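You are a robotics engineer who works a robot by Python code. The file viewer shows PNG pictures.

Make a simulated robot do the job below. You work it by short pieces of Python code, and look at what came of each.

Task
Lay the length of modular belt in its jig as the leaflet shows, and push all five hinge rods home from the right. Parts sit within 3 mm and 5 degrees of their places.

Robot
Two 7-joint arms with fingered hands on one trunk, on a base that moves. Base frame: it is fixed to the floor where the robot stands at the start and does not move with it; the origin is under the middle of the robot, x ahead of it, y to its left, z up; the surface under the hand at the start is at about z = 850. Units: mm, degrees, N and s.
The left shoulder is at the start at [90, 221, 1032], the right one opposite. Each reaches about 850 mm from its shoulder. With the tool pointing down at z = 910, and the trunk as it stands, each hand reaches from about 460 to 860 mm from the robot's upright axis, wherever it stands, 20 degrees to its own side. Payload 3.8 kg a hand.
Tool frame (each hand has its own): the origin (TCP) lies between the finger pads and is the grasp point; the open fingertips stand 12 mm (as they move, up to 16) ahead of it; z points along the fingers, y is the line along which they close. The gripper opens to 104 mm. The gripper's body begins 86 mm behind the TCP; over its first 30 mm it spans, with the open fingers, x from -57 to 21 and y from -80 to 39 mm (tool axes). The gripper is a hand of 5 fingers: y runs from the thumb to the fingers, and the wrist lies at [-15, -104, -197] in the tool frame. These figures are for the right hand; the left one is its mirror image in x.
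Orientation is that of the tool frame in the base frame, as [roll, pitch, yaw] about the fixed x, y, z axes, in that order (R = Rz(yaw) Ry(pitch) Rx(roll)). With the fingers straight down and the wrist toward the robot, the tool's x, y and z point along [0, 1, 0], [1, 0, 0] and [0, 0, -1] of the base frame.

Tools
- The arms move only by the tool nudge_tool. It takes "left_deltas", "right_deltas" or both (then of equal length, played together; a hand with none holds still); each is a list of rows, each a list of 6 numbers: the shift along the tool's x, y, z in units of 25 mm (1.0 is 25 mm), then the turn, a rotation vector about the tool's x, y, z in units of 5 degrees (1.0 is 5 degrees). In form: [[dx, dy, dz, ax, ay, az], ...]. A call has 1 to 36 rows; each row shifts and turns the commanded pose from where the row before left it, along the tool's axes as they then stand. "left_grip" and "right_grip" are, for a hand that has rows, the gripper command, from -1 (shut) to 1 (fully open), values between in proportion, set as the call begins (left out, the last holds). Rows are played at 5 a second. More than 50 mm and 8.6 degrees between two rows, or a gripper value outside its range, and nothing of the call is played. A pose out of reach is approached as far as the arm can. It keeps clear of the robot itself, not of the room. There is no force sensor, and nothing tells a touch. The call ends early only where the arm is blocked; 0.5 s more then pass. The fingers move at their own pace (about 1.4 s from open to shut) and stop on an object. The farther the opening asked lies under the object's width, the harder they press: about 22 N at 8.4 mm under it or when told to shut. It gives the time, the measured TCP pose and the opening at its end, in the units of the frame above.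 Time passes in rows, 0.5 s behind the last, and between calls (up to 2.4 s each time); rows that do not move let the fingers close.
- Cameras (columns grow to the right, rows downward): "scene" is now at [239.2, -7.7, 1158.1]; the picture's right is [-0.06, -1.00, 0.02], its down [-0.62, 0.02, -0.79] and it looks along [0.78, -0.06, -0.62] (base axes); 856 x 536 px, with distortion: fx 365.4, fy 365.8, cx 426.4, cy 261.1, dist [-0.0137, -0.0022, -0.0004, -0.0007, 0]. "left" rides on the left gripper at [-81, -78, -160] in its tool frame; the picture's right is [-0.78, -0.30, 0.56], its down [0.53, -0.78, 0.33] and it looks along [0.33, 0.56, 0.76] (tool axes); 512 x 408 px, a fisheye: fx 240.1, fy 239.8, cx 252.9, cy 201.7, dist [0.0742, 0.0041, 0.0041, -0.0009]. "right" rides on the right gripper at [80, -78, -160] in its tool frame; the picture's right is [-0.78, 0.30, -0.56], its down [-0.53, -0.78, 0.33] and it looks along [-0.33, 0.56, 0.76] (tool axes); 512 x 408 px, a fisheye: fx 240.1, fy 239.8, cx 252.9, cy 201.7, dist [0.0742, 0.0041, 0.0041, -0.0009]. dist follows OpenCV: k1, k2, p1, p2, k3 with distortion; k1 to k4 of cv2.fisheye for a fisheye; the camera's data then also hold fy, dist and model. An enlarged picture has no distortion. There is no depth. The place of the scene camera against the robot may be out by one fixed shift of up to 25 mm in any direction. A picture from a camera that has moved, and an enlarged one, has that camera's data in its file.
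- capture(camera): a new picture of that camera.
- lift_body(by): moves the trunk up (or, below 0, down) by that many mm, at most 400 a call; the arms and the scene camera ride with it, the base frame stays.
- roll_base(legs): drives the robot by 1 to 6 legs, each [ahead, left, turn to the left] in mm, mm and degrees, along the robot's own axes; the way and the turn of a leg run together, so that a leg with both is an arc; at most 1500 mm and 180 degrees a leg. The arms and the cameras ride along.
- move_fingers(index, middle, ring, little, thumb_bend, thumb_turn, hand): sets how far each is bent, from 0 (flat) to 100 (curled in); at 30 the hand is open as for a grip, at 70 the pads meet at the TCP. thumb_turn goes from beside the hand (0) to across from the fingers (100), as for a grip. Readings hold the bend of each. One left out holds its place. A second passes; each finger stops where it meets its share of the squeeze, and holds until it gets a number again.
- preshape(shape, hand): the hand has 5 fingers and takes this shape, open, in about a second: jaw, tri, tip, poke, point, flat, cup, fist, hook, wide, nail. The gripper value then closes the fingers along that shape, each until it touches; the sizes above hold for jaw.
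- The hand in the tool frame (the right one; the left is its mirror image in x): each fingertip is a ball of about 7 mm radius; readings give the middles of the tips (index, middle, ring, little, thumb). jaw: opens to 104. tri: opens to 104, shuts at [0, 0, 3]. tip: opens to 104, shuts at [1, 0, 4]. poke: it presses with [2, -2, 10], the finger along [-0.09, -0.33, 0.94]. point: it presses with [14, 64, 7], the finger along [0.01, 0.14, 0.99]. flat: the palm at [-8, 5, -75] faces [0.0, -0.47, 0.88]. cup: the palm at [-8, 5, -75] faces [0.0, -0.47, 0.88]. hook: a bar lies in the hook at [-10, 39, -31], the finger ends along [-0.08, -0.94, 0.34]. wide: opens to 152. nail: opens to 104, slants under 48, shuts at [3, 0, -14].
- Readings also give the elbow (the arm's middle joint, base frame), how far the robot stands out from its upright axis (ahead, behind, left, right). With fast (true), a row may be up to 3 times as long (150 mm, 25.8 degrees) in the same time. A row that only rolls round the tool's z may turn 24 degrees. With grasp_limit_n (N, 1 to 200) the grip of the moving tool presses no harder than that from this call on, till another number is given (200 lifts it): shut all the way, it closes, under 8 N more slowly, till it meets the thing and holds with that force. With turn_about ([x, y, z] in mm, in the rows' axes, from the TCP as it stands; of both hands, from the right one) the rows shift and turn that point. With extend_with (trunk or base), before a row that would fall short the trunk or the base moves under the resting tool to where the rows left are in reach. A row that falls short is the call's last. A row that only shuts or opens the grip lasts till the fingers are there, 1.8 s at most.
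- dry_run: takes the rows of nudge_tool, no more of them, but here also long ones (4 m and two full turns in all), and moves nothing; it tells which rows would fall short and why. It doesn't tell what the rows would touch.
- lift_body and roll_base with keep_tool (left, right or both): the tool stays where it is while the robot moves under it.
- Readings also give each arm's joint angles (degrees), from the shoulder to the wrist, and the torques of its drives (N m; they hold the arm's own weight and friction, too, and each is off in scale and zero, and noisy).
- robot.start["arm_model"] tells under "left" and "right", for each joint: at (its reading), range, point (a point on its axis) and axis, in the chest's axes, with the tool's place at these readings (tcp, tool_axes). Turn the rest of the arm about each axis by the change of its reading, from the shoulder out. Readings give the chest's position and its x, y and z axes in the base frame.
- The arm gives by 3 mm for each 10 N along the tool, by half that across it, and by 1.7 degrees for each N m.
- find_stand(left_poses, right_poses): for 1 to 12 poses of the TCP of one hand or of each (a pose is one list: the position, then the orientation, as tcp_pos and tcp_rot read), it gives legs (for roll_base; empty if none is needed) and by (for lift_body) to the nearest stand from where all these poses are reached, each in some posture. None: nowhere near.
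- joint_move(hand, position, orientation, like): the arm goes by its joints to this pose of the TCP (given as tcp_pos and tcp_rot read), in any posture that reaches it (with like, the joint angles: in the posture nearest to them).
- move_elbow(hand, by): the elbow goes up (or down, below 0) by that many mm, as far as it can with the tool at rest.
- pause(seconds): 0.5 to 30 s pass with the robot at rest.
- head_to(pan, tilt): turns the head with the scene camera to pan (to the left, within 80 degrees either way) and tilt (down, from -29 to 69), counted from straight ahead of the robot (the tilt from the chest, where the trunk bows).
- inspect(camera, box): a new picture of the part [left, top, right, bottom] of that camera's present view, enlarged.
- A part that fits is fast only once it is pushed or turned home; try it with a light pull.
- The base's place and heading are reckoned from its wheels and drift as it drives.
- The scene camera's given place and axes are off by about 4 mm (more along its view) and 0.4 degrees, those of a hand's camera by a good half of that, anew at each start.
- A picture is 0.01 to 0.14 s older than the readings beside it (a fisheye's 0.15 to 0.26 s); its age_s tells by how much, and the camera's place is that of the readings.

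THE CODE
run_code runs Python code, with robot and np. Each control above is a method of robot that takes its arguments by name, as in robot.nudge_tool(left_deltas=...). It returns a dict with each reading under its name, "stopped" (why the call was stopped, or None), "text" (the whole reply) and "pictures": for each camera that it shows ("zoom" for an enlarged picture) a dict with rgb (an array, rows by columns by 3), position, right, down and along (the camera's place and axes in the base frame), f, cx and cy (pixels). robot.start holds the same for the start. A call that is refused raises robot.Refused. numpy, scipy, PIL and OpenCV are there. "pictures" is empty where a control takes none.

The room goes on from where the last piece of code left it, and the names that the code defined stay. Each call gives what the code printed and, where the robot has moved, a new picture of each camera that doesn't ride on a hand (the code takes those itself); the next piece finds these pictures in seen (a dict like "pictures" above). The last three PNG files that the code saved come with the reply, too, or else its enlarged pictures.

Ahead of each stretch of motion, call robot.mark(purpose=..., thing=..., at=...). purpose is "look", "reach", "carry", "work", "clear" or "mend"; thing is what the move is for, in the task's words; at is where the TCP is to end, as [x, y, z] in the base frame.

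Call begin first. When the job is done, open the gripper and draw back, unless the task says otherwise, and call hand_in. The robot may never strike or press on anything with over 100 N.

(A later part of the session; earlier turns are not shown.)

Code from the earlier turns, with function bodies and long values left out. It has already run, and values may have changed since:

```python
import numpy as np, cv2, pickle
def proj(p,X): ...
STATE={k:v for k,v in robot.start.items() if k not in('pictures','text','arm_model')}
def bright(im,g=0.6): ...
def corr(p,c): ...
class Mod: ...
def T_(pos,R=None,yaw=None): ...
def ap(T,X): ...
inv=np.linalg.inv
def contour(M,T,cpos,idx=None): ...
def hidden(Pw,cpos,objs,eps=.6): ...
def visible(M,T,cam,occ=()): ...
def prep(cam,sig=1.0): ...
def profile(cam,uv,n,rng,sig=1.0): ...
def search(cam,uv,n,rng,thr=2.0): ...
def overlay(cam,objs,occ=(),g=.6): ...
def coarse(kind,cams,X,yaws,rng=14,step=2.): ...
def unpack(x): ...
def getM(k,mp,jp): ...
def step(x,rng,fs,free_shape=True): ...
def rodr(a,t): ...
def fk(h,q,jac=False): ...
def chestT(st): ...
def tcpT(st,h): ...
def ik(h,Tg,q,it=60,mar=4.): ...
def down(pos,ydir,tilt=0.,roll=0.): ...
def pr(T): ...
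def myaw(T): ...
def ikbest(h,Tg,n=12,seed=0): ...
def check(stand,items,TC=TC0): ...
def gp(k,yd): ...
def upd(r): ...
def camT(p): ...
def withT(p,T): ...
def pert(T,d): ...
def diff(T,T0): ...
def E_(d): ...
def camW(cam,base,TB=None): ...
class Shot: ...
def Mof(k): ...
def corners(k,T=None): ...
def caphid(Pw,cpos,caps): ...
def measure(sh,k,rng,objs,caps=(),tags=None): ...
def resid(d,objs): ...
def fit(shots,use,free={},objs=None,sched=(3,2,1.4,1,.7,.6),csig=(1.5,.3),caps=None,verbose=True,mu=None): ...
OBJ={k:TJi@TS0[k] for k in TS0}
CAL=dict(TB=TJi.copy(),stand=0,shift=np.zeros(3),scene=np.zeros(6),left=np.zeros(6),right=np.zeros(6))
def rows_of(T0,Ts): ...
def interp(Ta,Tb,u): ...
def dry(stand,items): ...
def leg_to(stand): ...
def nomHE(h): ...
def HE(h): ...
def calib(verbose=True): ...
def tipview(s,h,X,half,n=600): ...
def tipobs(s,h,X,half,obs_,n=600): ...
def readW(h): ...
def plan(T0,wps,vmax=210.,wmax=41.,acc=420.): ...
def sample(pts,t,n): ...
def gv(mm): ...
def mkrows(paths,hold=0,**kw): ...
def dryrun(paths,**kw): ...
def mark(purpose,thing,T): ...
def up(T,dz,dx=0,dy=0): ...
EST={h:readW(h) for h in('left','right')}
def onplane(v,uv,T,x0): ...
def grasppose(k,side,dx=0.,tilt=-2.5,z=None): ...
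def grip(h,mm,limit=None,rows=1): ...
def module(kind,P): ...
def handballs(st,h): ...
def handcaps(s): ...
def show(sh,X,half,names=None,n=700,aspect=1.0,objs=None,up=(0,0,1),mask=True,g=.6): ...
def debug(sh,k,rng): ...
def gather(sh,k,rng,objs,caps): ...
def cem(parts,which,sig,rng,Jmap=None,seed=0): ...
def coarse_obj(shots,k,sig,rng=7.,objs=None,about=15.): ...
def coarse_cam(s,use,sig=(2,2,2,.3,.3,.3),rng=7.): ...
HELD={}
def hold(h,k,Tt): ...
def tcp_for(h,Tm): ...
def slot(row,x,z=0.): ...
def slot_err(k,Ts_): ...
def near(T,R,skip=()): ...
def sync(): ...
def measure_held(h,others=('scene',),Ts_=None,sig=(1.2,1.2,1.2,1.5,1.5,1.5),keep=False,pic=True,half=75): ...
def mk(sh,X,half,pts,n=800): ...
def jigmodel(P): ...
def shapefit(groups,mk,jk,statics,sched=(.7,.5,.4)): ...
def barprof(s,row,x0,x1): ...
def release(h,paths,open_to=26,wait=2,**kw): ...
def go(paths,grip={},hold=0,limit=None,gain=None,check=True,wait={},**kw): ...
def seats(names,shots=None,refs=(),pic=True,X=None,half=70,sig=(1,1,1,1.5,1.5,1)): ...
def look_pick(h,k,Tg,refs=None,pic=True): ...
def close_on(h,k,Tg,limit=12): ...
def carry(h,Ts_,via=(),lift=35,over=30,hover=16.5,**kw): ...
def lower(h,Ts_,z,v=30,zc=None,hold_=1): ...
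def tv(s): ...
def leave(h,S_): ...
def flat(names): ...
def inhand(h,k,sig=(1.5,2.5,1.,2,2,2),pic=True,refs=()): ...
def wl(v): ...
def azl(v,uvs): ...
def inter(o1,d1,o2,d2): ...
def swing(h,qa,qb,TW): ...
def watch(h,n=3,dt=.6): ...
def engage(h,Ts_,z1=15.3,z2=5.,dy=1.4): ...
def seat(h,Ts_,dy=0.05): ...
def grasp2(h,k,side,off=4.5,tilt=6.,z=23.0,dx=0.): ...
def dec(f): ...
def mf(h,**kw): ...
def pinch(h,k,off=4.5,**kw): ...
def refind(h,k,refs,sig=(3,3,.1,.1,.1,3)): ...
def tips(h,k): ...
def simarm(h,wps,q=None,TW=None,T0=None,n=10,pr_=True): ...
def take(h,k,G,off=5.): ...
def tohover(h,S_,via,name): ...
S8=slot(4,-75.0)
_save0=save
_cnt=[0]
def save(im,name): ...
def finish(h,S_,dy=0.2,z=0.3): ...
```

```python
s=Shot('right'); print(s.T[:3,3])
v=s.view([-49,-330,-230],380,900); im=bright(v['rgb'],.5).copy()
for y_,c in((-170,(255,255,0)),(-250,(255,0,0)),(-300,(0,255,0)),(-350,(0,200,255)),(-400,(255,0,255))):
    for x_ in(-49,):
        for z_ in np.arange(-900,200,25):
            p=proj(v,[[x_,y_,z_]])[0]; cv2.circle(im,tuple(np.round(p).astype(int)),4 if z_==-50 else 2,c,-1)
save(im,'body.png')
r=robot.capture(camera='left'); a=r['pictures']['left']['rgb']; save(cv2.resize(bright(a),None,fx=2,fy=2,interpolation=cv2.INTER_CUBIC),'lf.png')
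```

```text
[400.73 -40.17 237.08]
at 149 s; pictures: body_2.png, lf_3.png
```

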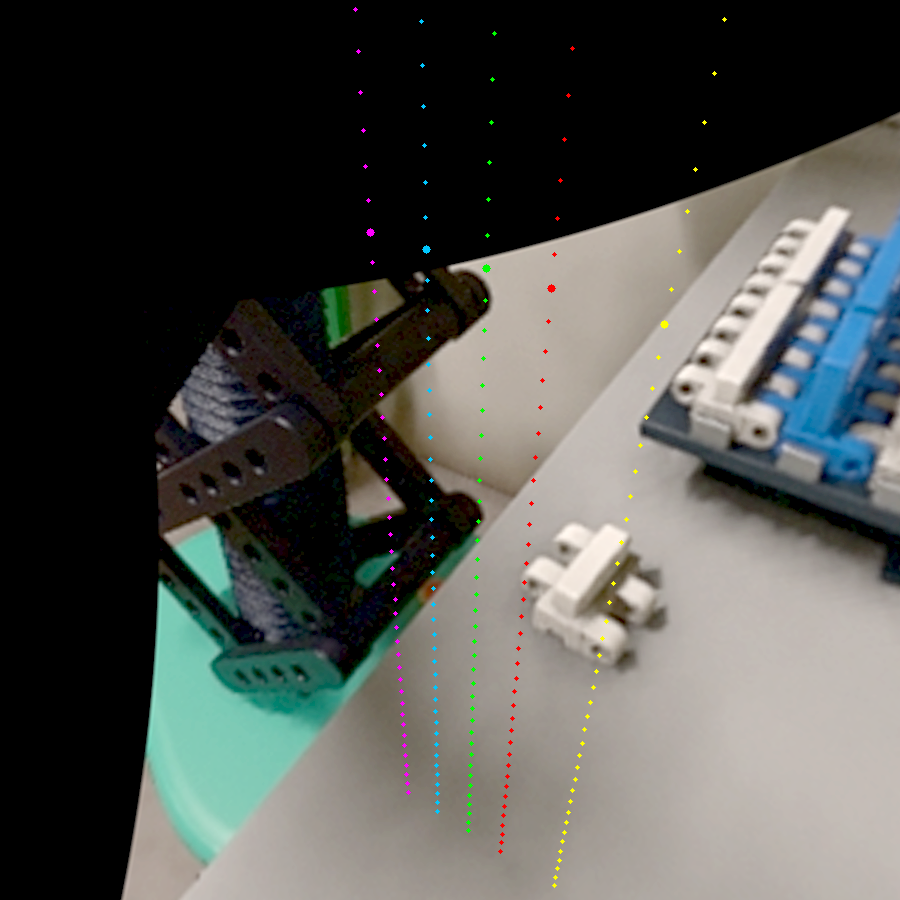

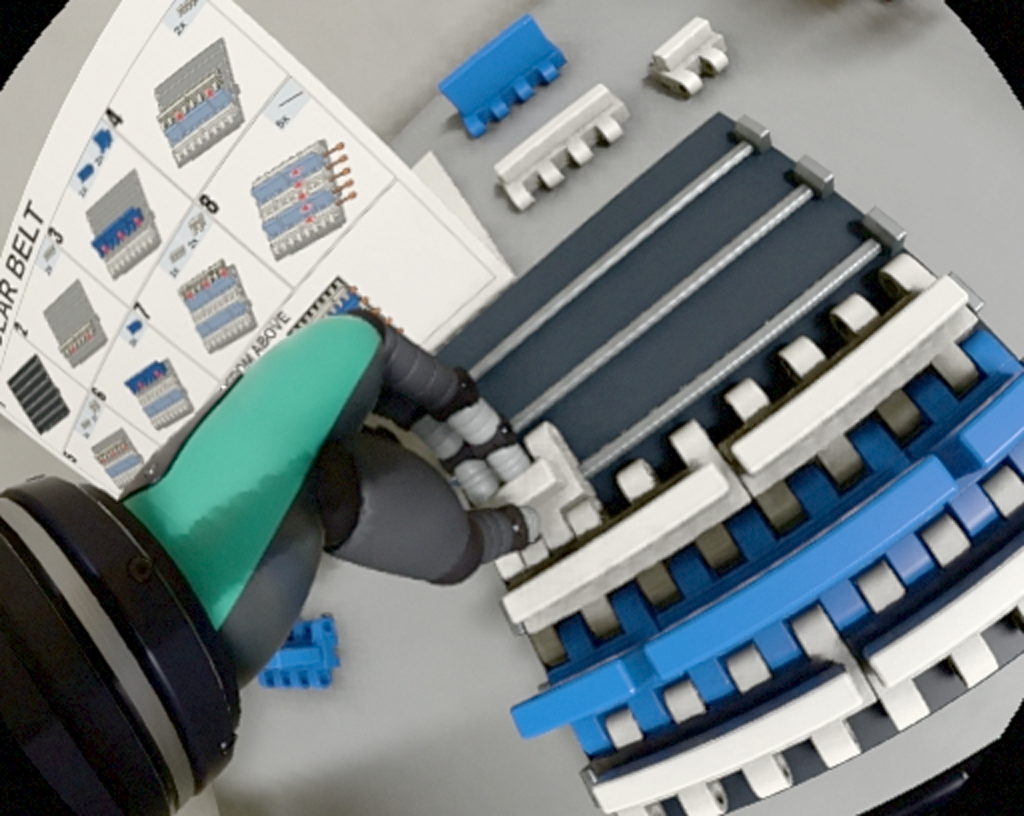

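```python
G7=grasp2('right','WS4',90,z=23.4); G8=grasp2('left','BL1',90,z=35)
pl=[(up(EST['left'],5,dy=1.),40,2),(up(EST['left'],48,dy=3.),120,20),(up(G8,62,dx=25,dy=0),None,30),(up(G8,32),90)]
prr=[(down([235,-60,55],115,5),None,50),(up(G7,48,dx=6,dy=4),None,15),(up(G7,24),90)]
o=simarm('left',pl+[G8]); o=simarm('right',prr+[G7]); print(dryrun({'left':pl,'right':prr}))
```

```text
[-74.  24.  30.] q [ 88.  29. -83.  99.  53. -81.  65.] e 0.0 elbow [-387. -206.  218.] wrist [-92. -61. 236.]
[-74.  26.  73.] q [ 92.  29. -80.  99.  57. -85.  64.] e 0.0 elbow [-385. -203.  236.] wrist [-92. -59. 279.]
[-306.   50.   52.] q [ 86.  61. -75.  98.  74. -66.  22.] e 0.0 elbow [-511. -308.  232.] wrist [-343.  -26.  259.]
[-331.   50.   22.] q [ 83.  63. -76.  97.  74. -62.  19.] e 0.0 elbow [-518. -319.  226.] wrist [-368.  -26.  229.]
[-331.   50.  -10.] q [ 80.  63. -78.  96.  72. -58.  20.] e 0.0 elbow [-517. -319.  217.] wrist [-368.  -26.  197.]
[235. -60.  55.] q [ 44.  80. -32. 121.  78. -66.  13.] e 0.0 elbow [ 458. -410.  220.] wrist [ 285. -132.  261.]
[184. -96.  27.] q [ 43.  72. -38. 135.  52. -84.  59.] e 0.0 elbow [ 444. -387.  184.] wrist [ 193. -180.  234.]
[ 178. -100.    3.] q [ 41.  71. -40. 136.  48. -82.  61.] e 0.0 elbow [ 443. -388.  176.] wrist [ 187. -184.  210.]
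[ 178. -100.  -21.] q [ 38.  71. -42. 135.  44. -79.  62.] e 0.0 elbow [ 442. -392.  170.] wrist [ 187. -184.  186.]
(15, 'every row is in reach')
at 149 s; pictures: scene
```

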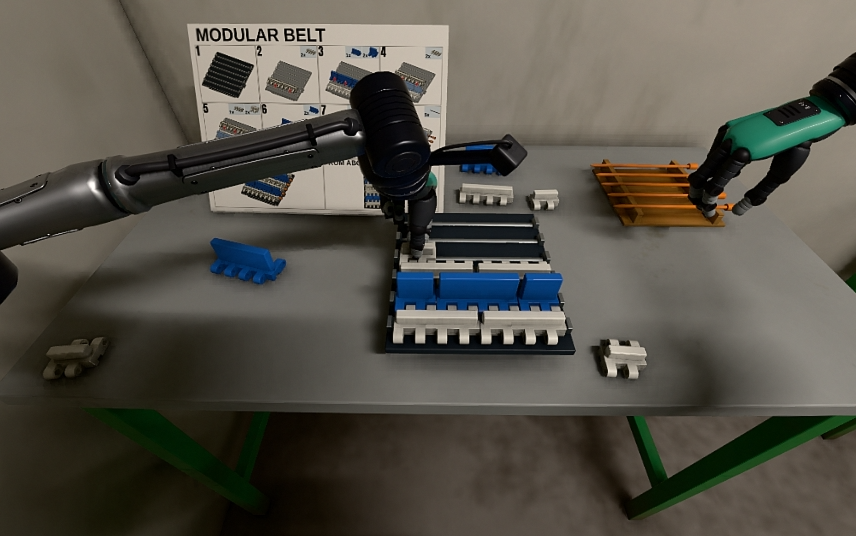

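```python
mark('clear','white short module of row 4',up(EST['left'],45))
mf('left',index=66,middle=66,thumb_bend=60)
leave('left',S8)
mark('reach','white short module for row 4 (right hand), blue long module (left hand)',G7)
go({'left':pl,'right':prr},hold=1,limit=16)
mf('right',index=72,middle=72,thumb_bend=48)
mf('left',index=72,middle=72,thumb_bend=48)
s=look_pick('right','WS4',up(G7,24)); tips('right','WS4')
s=look_pick('left','BL1',up(G8,32)); tips('left','BL1')
```

```text
t 150.2 gap 20.1 [67.0, 68.0, 95.0, 96.0, 60.0, 100.0] [[-6.0, 12.3, 2.9], [11.1, 10.2, 4.0], [1.0, -22.1, 2.6]]
left rows 16 at [-331.    50.2   22.4] err [ 0.16  0.33 -1.02  0.03  0.1  -0.25] gap 18.9 elbow [-519. -315.  228.]
right rows 16 at [178.3 -99.7   3.2] err [-0.3  -1.3   0.42  0.02  0.3   0.15] gap 28.0 elbow [ 445. -391.  183.]
t 155.1 gap 25.0 [72.0, 72.0, 95.0, 96.0, 54.0, 100.0] [[5.7, 2.7, 1.6], [-10.8, 3.2, 0.5], [-2.5, -36.0, 3.3]]
t 156.0 gap 24.1 [72.0, 72.0, 95.0, 96.0, 58.0, 100.0] [[-5.2, 1.4, 1.7], [10.4, 2.8, 0.5], [4.1, -37.1, 1.8]]
r/WS4:167,0.07
 cam right [ 0.87  0.09 -0.95  0.09 -0.09  0.01]
 score 0.28 tcp vision-est [ 0.96 -0.   -1.02 -0.    0.15  0.2 ] tcp-grasp [ 0.8  -0.65 -0.81  0.01  0.3   0.28]
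tips in module frame [[-8.1, 14.1, 46.6], [9.4, 15.4, 46.1], [1.3, -23.9, 47.5]]
l/BL1:248,0.07
 cam left [ 0.21  0.91 -0.98  0.01 -0.06 -0.14]
 score 0.34 tcp vision-est [-0.54  1.62 -0.55  0.03 -0.02 -0.16] tcp-grasp [-0.46  1.78 -1.06  0.05  0.03 -0.28]
tips in module frame [[6.5, 15.6, 64.5], [-9.1, 17.2, 65.6], [-3.0, -22.7, 68.4]]
at 156 s; pictures: scene, g6_4.png, g6_5.png
```

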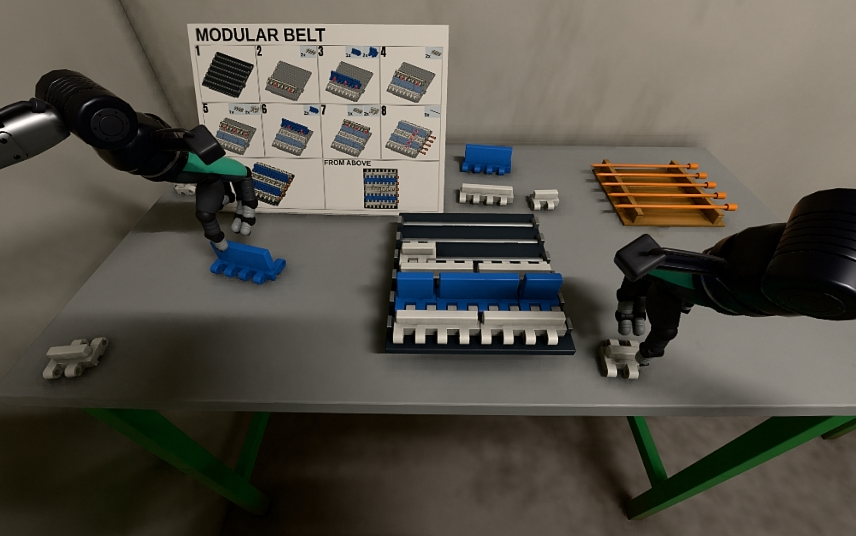

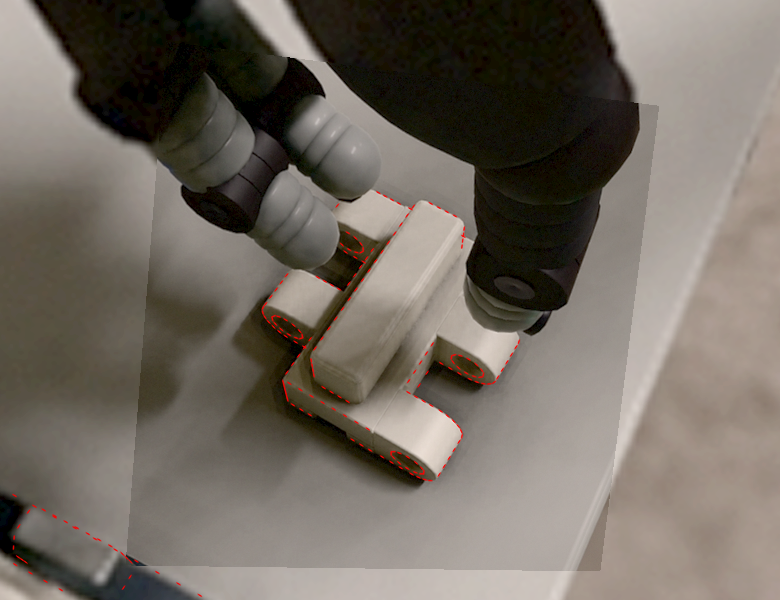

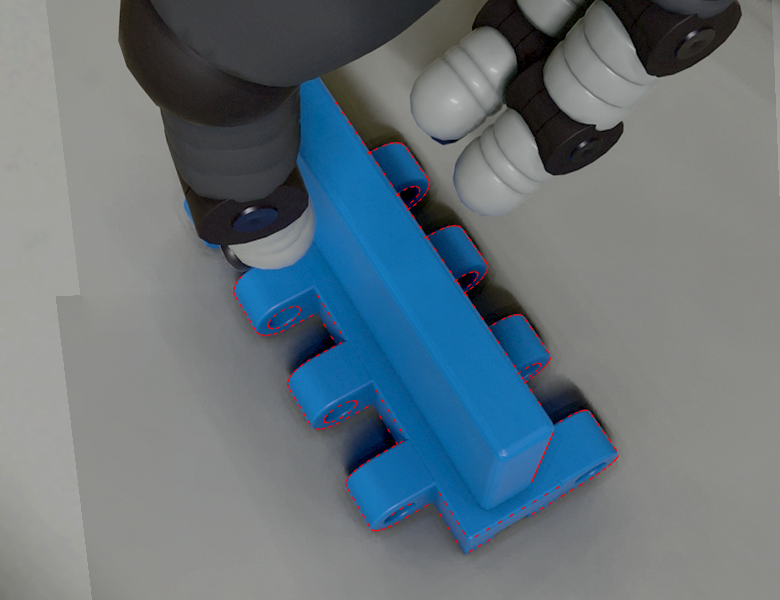

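```python
G8=grasp2('left','BL1',90,z=35,off=5.5)
go({'left':[(G8,55)],'right':[(G7,45)]},hold=2,limit=16)
def close2(h,k,G,off):
    look_pick(h,k,G,pic=False); tips(h,k); y0=np.array(STATE[h+'_fingertips'])[:2,1].mean()
    pinch(h,k,off=off); tips(h,k); dy=np.array(STATE[h+'_fingertips'])[:2,1].mean()-y0; print('fingers pushed back %.1f'%dy, pr(OBJ[k])); return dy
close2('left','BL1',G8,7.5)
close2('right','WS4',G7,6.5)
```

```text
left rows 6 at [-330.7   51.2   -9.6] err [ 0.13 -0.42  0.08  0.03  0.1  -0.25] gap 24.2 elbow [-517. -320.  217.]
right rows 6 at [178.3 -99.7 -20.8] err [ 0.36  0.18  2.12 -0.02 -0.3  -0.15] gap 24.1 elbow [ 442. -390.  176.]
l/BL1:188,0.08
 cam left [ 0.26  0.85 -0.25 -0.03 -0.06 -0.09]
 score 0.31 tcp vision-est [ 0.24  0.63 -0.41  0.05  0.05 -0.25] tcp-grasp [ 0.24  0.63 -0.41  0.05  0.05 -0.25]
tips in module frame [[7.5, 15.7, 33.2], [-8.1, 17.2, 34.3], [-2.0, -22.6, 37.1]]
t 158.6 gap 8.1 [71.0, 71.0, 95.0, 96.0, 70.0, 100.0] [[-6.4, 4.7, 1.6], [9.7, 6.4, 1.8], [1.1, -15.6, 5.3]]
l/BL1:212,0.07
 cam left [ 0.  0.  0.  0. -0. -0.]
 score 0.25 moved [ 2.09  0.95 -1.61 -0.06  0.08 -0.51] in hand [ 0.4  -1.66 37.02] [71.0, 71.0, 95.0, 96.0, 70.0, 100.0]
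tips in module frame [[6.8, 10.0, 34.6], [-9.3, 11.6, 34.2], [-0.6, -10.6, 33.0]]
fingers pushed back 3.5 [-332.4, 46.7, -46.6, -0.1, 0.0, -16.0]
r/WS4:140,0.08
 cam right [ 0.89  0.22 -0.62 -0.04 -0.01 -0.07]
 score 0.26 tcp vision-est [ 0.33 -0.09  1.25 -0.04 -0.15 -0.33] tcp-grasp [ 0.33 -0.09  1.25 -0.04 -0.15 -0.33]
tips in module frame [[-8.5, 14.7, 24.7], [9.0, 15.8, 24.3], [0.4, -23.4, 25.6]]
t 159.9 gap 7.6 [71.0, 71.0, 95.0, 96.0, 70.0, 100.0] [[5.0, 6.8, 3.1], [-9.9, 5.0, 2.0], [0.0, -15.9, 3.6]]
r/WS4:137,0.09
 cam right [ 0.  0. -0.  0.  0.  0.]
 score 0.24 moved [-0.67  0.6  -0.06 -0.04 -0.   -2.  ] in hand [-1.15 -3.   25.6 ] [71.0, 71.0, 95.0, 96.0, 70.0, 100.0]
tips in module frame [[-6.6, 11.9, 21.3], [8.4, 10.7, 22.7], [-0.9, -10.6, 23.2]]
fingers pushed back 3.3 [179.4, -105.5, -44.7, -0.0, -0.0, -6.4]
at 160 s; pictures: scene, h1_6.png, h2_7.png
```

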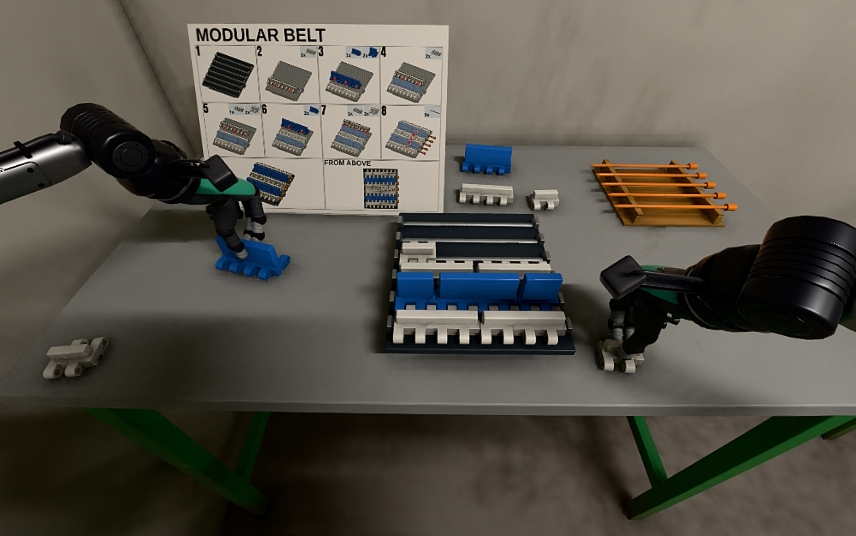

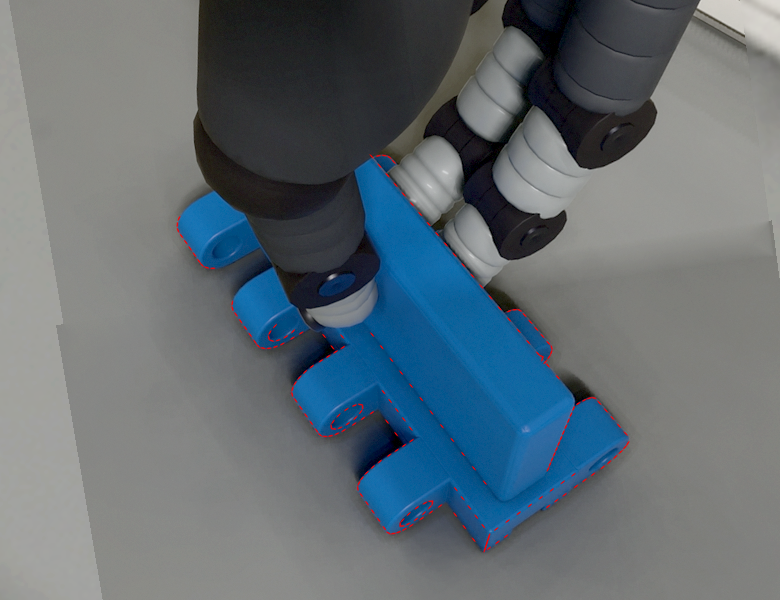

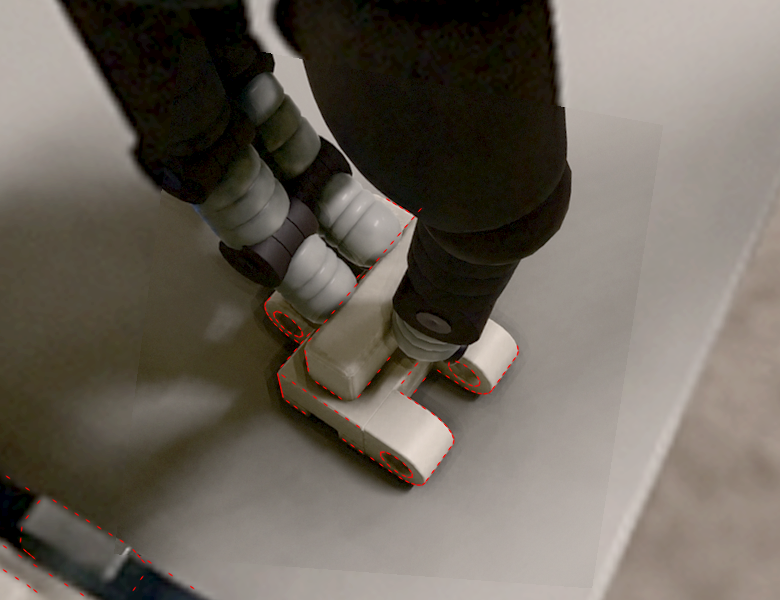

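```python
S9=slot(4,75.15)
Tp=tcp_for('right',S9)
tohover('right',S9,[(up(EST['right'],40,dx=-5,dy=35),110,35),(up(Tp,42,dx=65,dy=5),140,35)],'white short module to row 4')
sh=measure_held('right',Ts_=S9,others=('scene',),half=50)
```

```text
right rows 13 at [73.8 27.1 43.1] err [-1.67 -1.4  -0.34  0.19  0.15  0.07] gap 7.7 elbow [ 327. -253.  139.]
[[5.0, 6.8, 3.1], [-10.8, 4.9, 2.0], [-24.7, -6.7, -54.1], [-35.7, -8.0, -61.1], [0.0, -15.9, 3.6]]
r/J:251,0.07 r/WL2:271,0.12 r/WL3:228,0.10 r/WL4:253,0.14 r/WS2:179,0.10 r/BL3:247,0.13 r/BS1:127,0.14 r/BS2:135,0.14 r/WS4:137,0.09 s/J:280,0.06 s/WL2:281,0.06 s/WL3:101,0.12 s/WL4:100,0.08 s/WS2:108,0.10 s/BL3:157,0.06 s/BS1:110,0.09 s/BS2:101,0.06 s/WS4:117,0.11
 cam right [ 0.63 -0.75 -0.59  0.14 -0.01  0.09]
 cam scene [ 0.09  0.49 -0.42  0.02  0.04 -0.01]
scores 0.22 0.30 tcp vision-est [ 0.2  -0.26 -0.06  0.18  0.03  0.11] 
 slip in hand [-0.46  0.03  1.41  2.47  0.29  2.  ] sd [0.09 0.13 0.17 0.4  0.24 0.15]
   laid WL3 x -49.84 [ 0.11  0.27  0.27 -0.1   0.05  0.1 ]
   laid WL4 x 50.35 [ 0.2   0.34  0.33  0.04 -0.01  0.03]
   laid WS2 x -75.30 [-0.3  -0.14  0.36  0.1   0.06 -0.11]
 module - slot [-0.21  1.56 16.33 -2.19  0.11 -1.88]
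at 163 s; pictures: scene, p3_8.png
```

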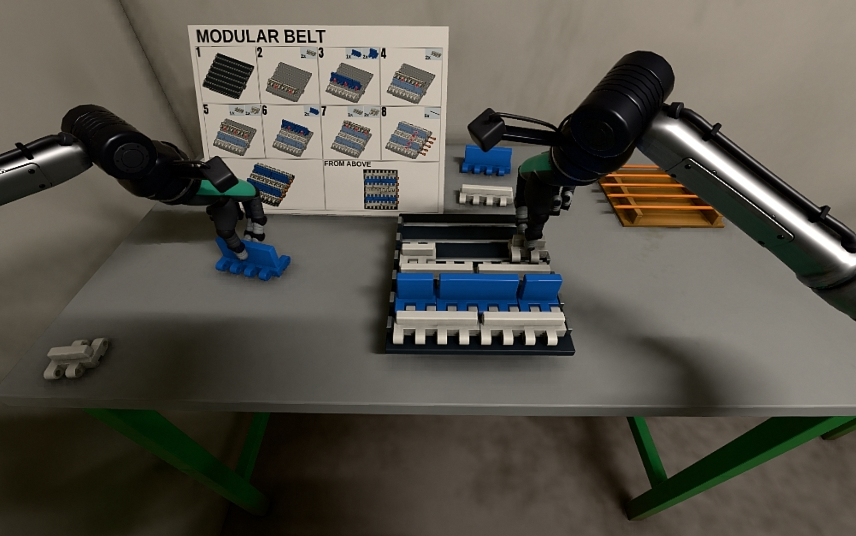

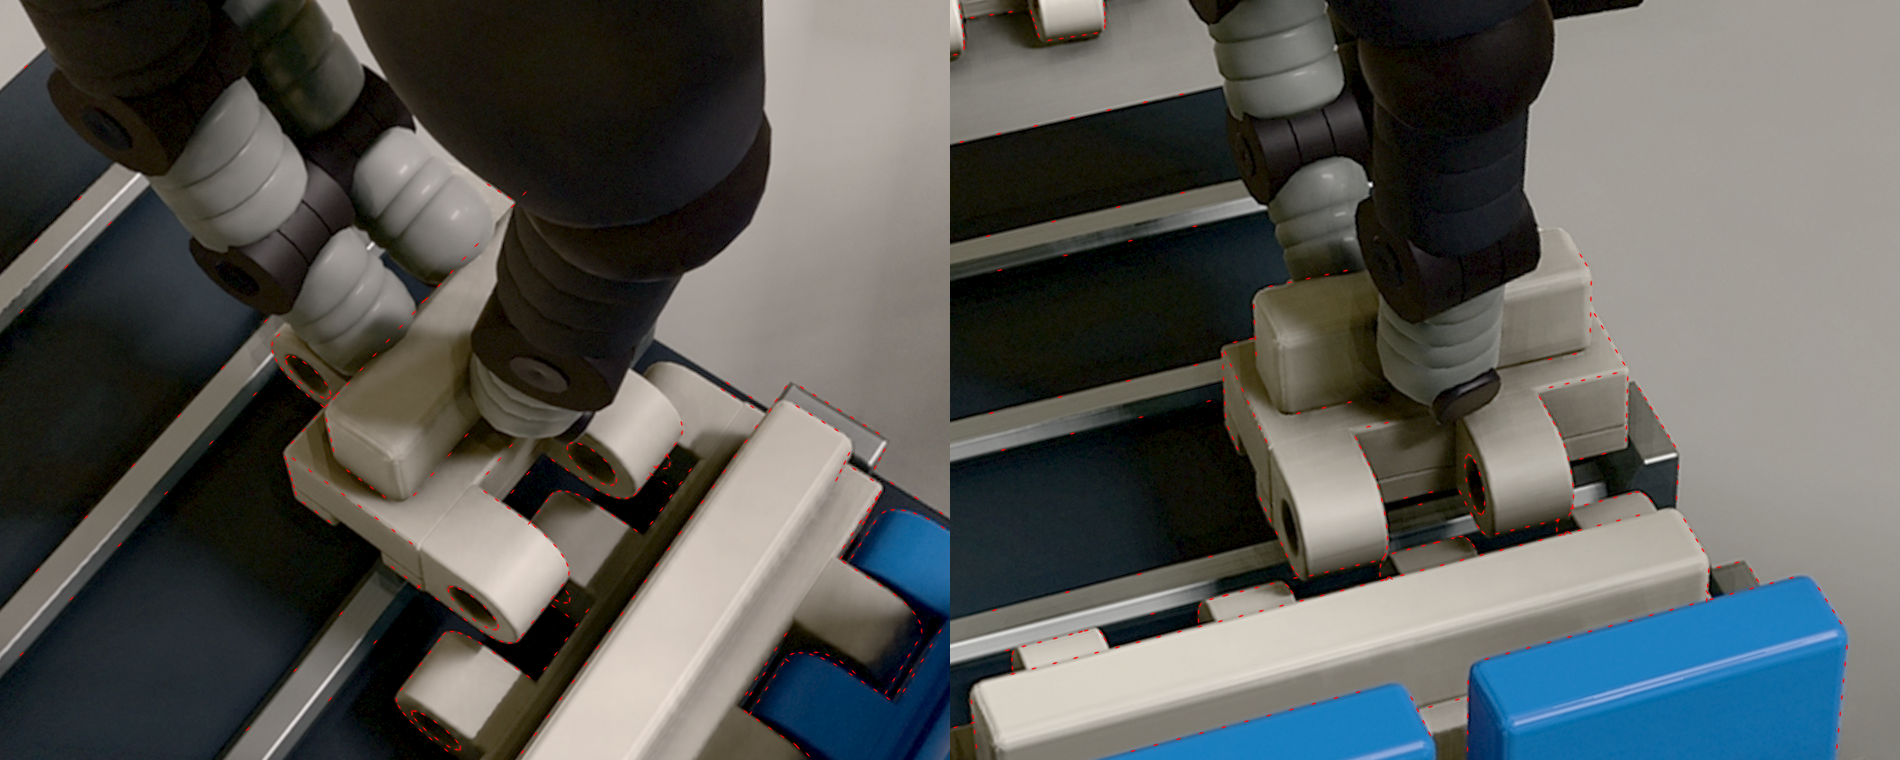

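```python
engage('right',S9,dy=1.4)
sh=measure_held('right',Ts_=S9,others=('scene',),half=50)
```

```text
right rows 10 at [73.1 24.8 31.8] err [ 0.16  1.19  0.33 -0.06 -0.03 -0.15] gap 7.7 elbow [ 332. -262.  133.]
r/J:244,0.07 r/WL2:295,0.11 r/WL3:240,0.10 r/WL4:250,0.11 r/WS2:173,0.14 r/BL3:251,0.13 r/BS1:112,0.09 r/BS2:136,0.10 r/WS4:114,0.12 s/J:282,0.06 s/WL2:280,0.06 s/WL3:101,0.14 s/WL4:90,0.10 s/WS2:107,0.08 s/BL3:157,0.07 s/BS1:110,0.09 s/BS2:102,0.06 s/WS4:84,0.12
 cam right [ 0.22  0.71 -0.24  0.02 -0.08 -0.18]
 cam scene [-0.06  0.51 -0.46  0.02  0.02 -0.01]
scores 0.24 0.29 tcp vision-est [ 0.52  0.81 -0.16 -0.01 -0.14 -0.25] 
 slip in hand [-0.02  0.29 -0.17 -0.92 -0.25 -0.13] sd [0.11 0.17 0.23 0.44 0.3  0.19]
   laid WL3 x -49.89 [ 0.06  0.27  0.24 -0.04  0.12  0.12]
   laid WL4 x 50.34 [ 0.19  0.27  0.35  0.14 -0.05 -0.01]
   laid WS2 x -75.30 [-0.3  -0.14  0.35  0.13  0.09 -0.1 ]
 module - slot [ 0.57  2.4   4.99  0.93 -0.32 -0.1 ]
at 165 s; pictures: scene, p4_9.png
```

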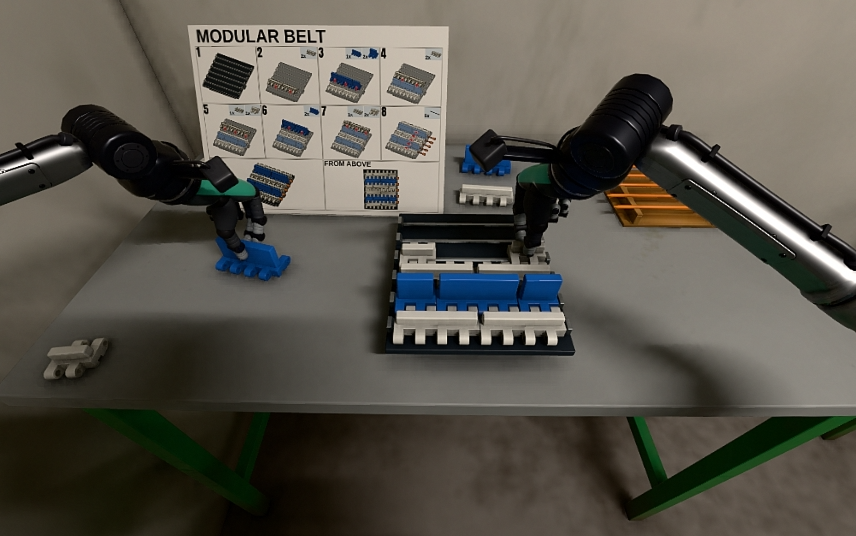

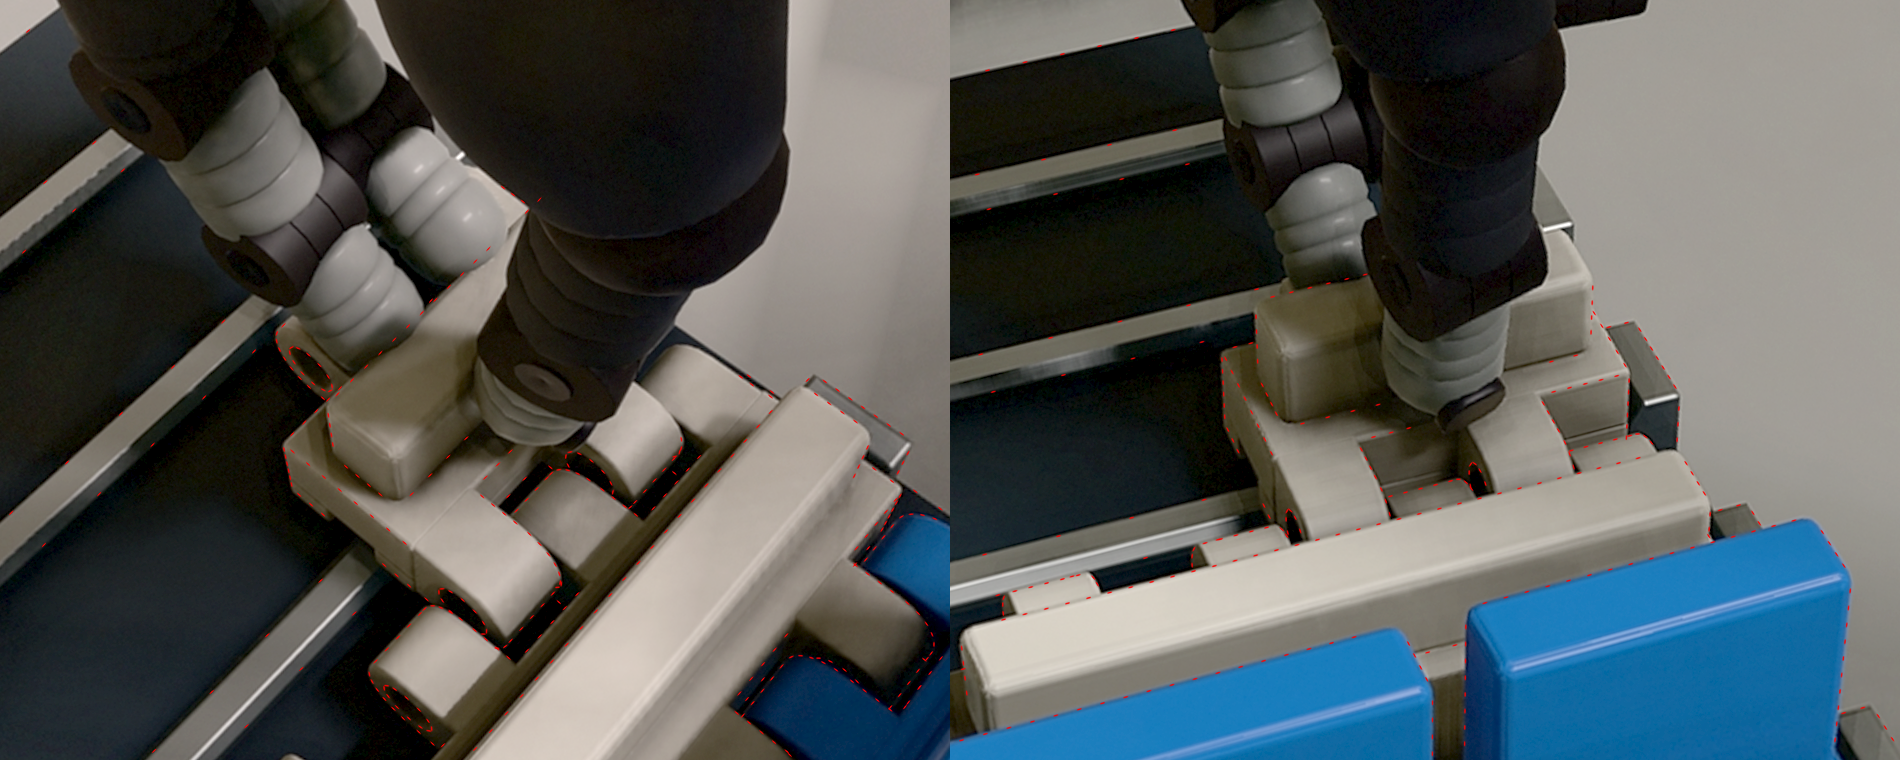

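```python
def seat(h,Ts_,dy=0.3,z1=0.1):
    Tp=tcp_for(h,Ts_); z=OBJ[HELD[h][0]][2,3]
    go({h:[(up(Tp,min(z,4.8),dy=dy),8,.3),(up(Tp,z1,dy=dy),11)]},hold=2)
S9=slot(4,75.3)
seat('right',S9,dy=0.35)
sh=measure_held('right',Ts_=S9,others=('scene',),half=50)
```

```text
right rows 10 at [73.4 24.  26.7] err [ 0.82  0.65  1.25 -0.15  0.12  0.3 ] gap 7.7 elbow [ 333. -262.  131.]
r/J:237,0.06 r/WL1:223,0.13 r/WL2:291,0.10 r/WL3:233,0.10 r/WL4:245,0.12 r/WS2:173,0.14 r/BL3:251,0.12 r/BS1:111,0.09 r/BS2:134,0.10 r/WS4:88,0.11 s/J:282,0.05 s/WL1:263,0.10 s/WL2:278,0.06 s/WL3:100,0.14 s/WL4:94,0.11 s/WS2:108,0.10 s/BL3:157,0.07 s/BS1:111,0.08 s/BS2:102,0.05 s/WS4:68,0.11
 cam right [ 0.74 -0.28  0.26 -0.03  0.12  0.22]
 cam scene [-0.02  0.51 -0.31  0.01  0.02 -0.01]
scores 0.23 0.26 tcp vision-est [ 0.26  0.15  0.19 -0.1   0.19  0.38] 
 slip in hand [ 0.06 -0.32 -0.32  0.55  0.04  0.24] sd [0.12 0.23 0.25 0.46 0.31 0.2 ]
   laid WL3 x -49.91 [ 0.04  0.29  0.22 -0.04  0.15  0.13]
   laid WL4 x 50.34 [ 0.19  0.28  0.33  0.16 -0.08 -0.03]
   laid WS2 x -75.32 [-0.32 -0.14  0.35  0.12  0.12 -0.1 ]
 module - slot [ 0.16  0.17  0.64 -0.65  0.17  0.14]
at 167 s; pictures: scene, p5_10.png
```

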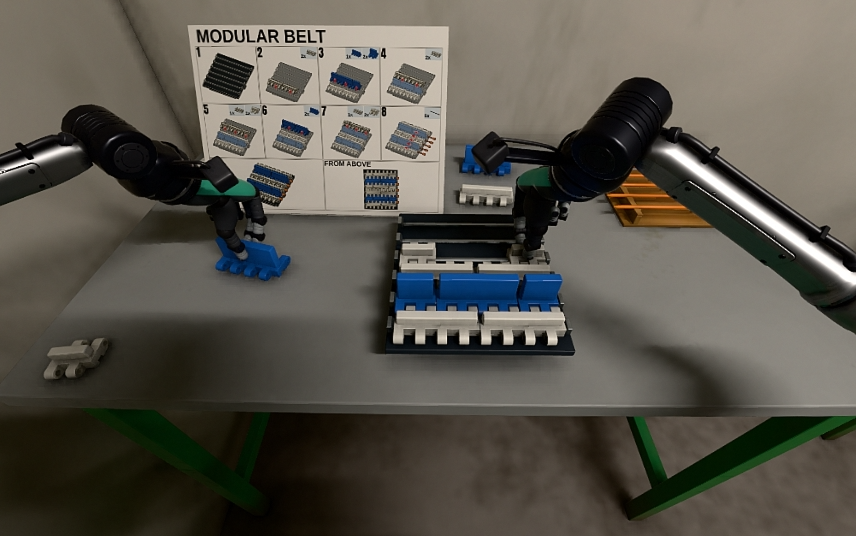

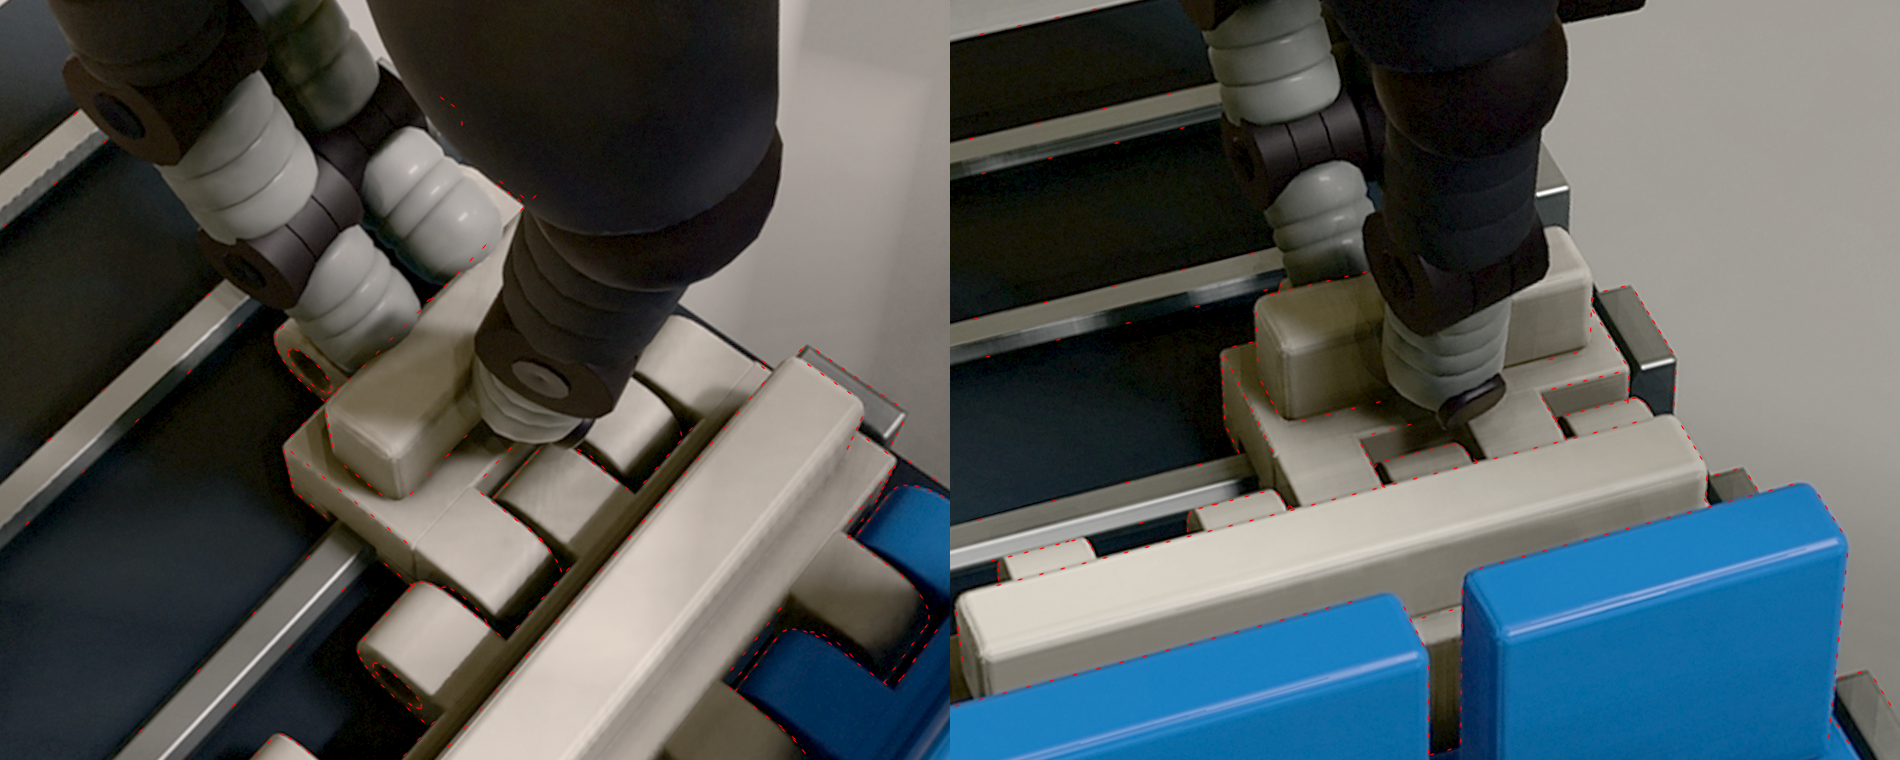

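```python
TW0=CAL['TB']@chestT(STATE); x_,y_,hd=STATE['robot x, y, heading']; Tr=CAL['TB']@T_([x_,y_,0],yaw=hd); print(pr(Tr))
SHO={h:ap(TW0,fk(h,np.array(STATE[h+'_joint angles']))[1][1]) for h in('left','right')}; print(SHO)
def wrist(h,T): return ap(T,[15 if h=='left' else -15,-104,-197])
GW6=down(ap(OBJ['WL6'],[0,0,24]),myaw(OBJ['WL6']),0)
items=[('WL5','right',grasp2('right','WL5',90,z=23)),('BL2','right',grasp2('right','BL2',90,z=35)),('BL2t3','right',grasp2('right','BL2',90,z=35,tilt=3)),('WS3','right',grasp2('right','WS3',90,z=23)),('WL6','left',GW6),('r4','right',down([0,27,25],90,6))]
for dx,dy in((0,120),(0,135),(0,150),(-30,120),(-30,135),(-60,120),(-60,135)):
    print((dx,dy),[(n,int(np.linalg.norm(wrist(h,T)-SHO[h]-[dx,dy,0]))) for n,h,T in items])
for dx,dy in((-30,120),(-30,135)):
    TW=T_([dx,dy,0])@TW0
    for n,h,T in items:
        q,e=ik(h,inv(TW)@T,np.array(STATE[h+'_joint angles']),it=200); print((dx,dy),n,np.round(q),'%.1f'%e,np.round(ap(TW,fk(h,q)[1][3])))
```

```text
[-49.8, -519.1, -895.5, 0.0, 0.0, 90.2]
{'left': array([-271.9 , -472.27,  259.4 ]), 'right': array([ 170.29, -470.87,  259.39])}
(0, 120) [('WL5', 527), ('BL2', 628), ('BL2t3', 618), ('WS3', 502), ('WL6', 612), ('r4', 334)]
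(0, 135) [('WL5', 513), ('BL2', 613), ('BL2t3', 604), ('WS3', 487), ('WL6', 599), ('r4', 321)]
(0, 150) [('WL5', 498), ('BL2', 599), ('BL2t3', 589), ('WS3', 472), ('WL6', 586), ('r4', 308)]
(-30, 120) [('WL5', 522), ('BL2', 623), ('BL2t3', 614), ('WS3', 503), ('WL6', 599), ('r4', 321)]
(-30, 135) [('WL5', 507), ('BL2', 609), ('BL2t3', 599), ('WS3', 488), ('WL6', 586), ('r4', 308)]
(-60, 120) [('WL5', 517), ('BL2', 620), ('BL2t3', 610), ('WS3', 505), ('WL6', 587), ('r4', 311)]
(-60, 135) [('WL5', 503), ('BL2', 605), ('BL2t3', 596), ('WS3', 490), ('WL6', 573), ('r4', 297)]
(-30, 120) WL5 [ 66.  25. -54.  77.  36. -80.  45.] 0.0 [ 242. -107.  132.]
(-30, 120) BL2 [ 88.  -3. -52.  11.  39. -58.  23.] 0.5 [103. -61. 230.]
(-30, 120) BL2t3 [ 82.   6. -54.  31.  36. -63.  31.] 0.0 [145. -64. 196.]
(-30, 120) WS3 [ 62.  40. -49.  83.  47. -74.  28.] 0.0 [ 312. -147.  136.]
(-30, 120) WL6 [ 82.  47. -74.  43.  90. -50. -17.] 0.2 [-498. -140.  208.]
(-30, 120) r4 [  56.   39.  -54.  129.   37. -103.   66.] 0.0 [ 304. -158.  111.]
(-30, 135) WL5 [ 65.  27. -54.  82.  35. -82.  47.] 0.0 [251. -98. 128.]
(-30, 135) BL2 [ 81.   8. -54.  36.  37. -67.  32.] 0.2 [156. -51. 191.]
(-30, 135) BL2t3 [ 78.  11. -54.  43.  35. -67.  35.] 0.0 [171. -56. 178.]
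(-30, 135) WS3 [ 60.  43. -48.  88.  47. -74.  30.] 0.0 [ 322. -142.  135.]
(-30, 135) WL6 [ 81.  52. -74.  51.  89. -49. -13.] 0.0 [-515. -142.  209.]
(-30, 135) r4 [  55.   39.  -55.  132.   37. -104.   67.] 0.0 [ 307. -147.  109.]
at 167 s; pictures: none, as the robot has not moved
```

```python
G10=grasp2('right','WL5',90,z=22.8)
DR=np.array([-15,137.])
pre_r=up(G10,78,dx=-DR[0],dy=-DR[1]); pre_l=down([-235,-17,58],88,6)
mark('clear','white short module of row 4',up(EST['right'],45))
mf('right',index=66,middle=66,thumb_bend=60)
leave('right',S9)
pl=[(up(EST['left'],6),30,2),(up(EST['left'],45,dx=15,dy=-12),100,30),(pre_l,120)]
prr=[(up(EST['right'],5,dy=1.),40,2),(up(EST['right'],34,dy=8.),100,20),(pre_r,100)]
o=simarm('left',pl)
mark('reach','white long module for row 4',up(G10,78))
go({'left':pl,'right':prr},hold=1)
print(STATE['left_fingertips'],STATE['stands out'])
watch('left',n=1)
seats(['WS4','WS2'],half=110)
```

```text
t 168.0 gap 19.6 [66.0, 66.0, 95.0, 96.0, 59.0, 100.0] [[6.1, 11.9, 3.9], [-11.6, 11.8, 4.2], [-3.2, -21.0, 2.1]]
[-330.   52.   -4.] q [ 81.  62. -79.  96.  72. -58.  20.] e 0.0 elbow [-518. -317.  220.] wrist [-367.  -24.  203.]
[-315.   40.   35.] q [ 85.  63. -77. 100.  73. -63.  23.] e 0.0 elbow [-521. -319.  231.] wrist [-352.  -36.  242.]
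[-235.  -17.   58.] q [ 87.  60. -78. 118.  61. -78.  56.] e 0.3 elbow [-511. -303.  235.] wrist [-253. -100.  265.]
left rows 10 at [-235.  -17.   58.] err [ 0.25  0.53  2.01 -0.2   0.01 -0.06] gap 7.8 elbow [-510. -301.  232.]
right rows 10 at [ 60.7 105.3  56.5] err [-1.12 -1.31 -0.86 -0.12 -0.19 -0.45] gap 18.5 elbow [ 271. -213.  160.]
[[-5.7, 5.9, 2.5], [9.6, 5.1, 1.8], [25.0, -6.9, -54.6], [36.9, -9.0, -62.4], [1.1, -15.6, 5.3]] [678.0, 383.0, 530.0, 402.0]
170.4 0.33 [ 0.28  0.54  0.14 -0.3   0.43 -2.94] [ -5.7   5.9   2.5   9.6   5.1   1.8   1.1 -15.6   5.3] 7.8
s/J:333,0.05 s/WL1:265,0.10 s/WL2:283,0.07 s/BS1:112,0.10 s/BL3:153,0.07 s/BS2:103,0.07 s/WL3:97,0.09 s/WL4:93,0.09 s/WS2:107,0.10 s/WS4:106,0.07
 cam scene [-0.1   0.56 -0.31  0.    0.    0.01]
 seat WS4 [-0.2  -0.83  1.47  0.26  0.11  0.31] sd [0.3  0.8  0.74 0.31 0.32 0.27]
 seat WS2 [-0.29 -1.17  1.22 -0.07  0.39  0.03] sd [0.11 0.85 0.79 0.34 0.37 0.24]
at 170 s; pictures: scene, s0_11.png
```

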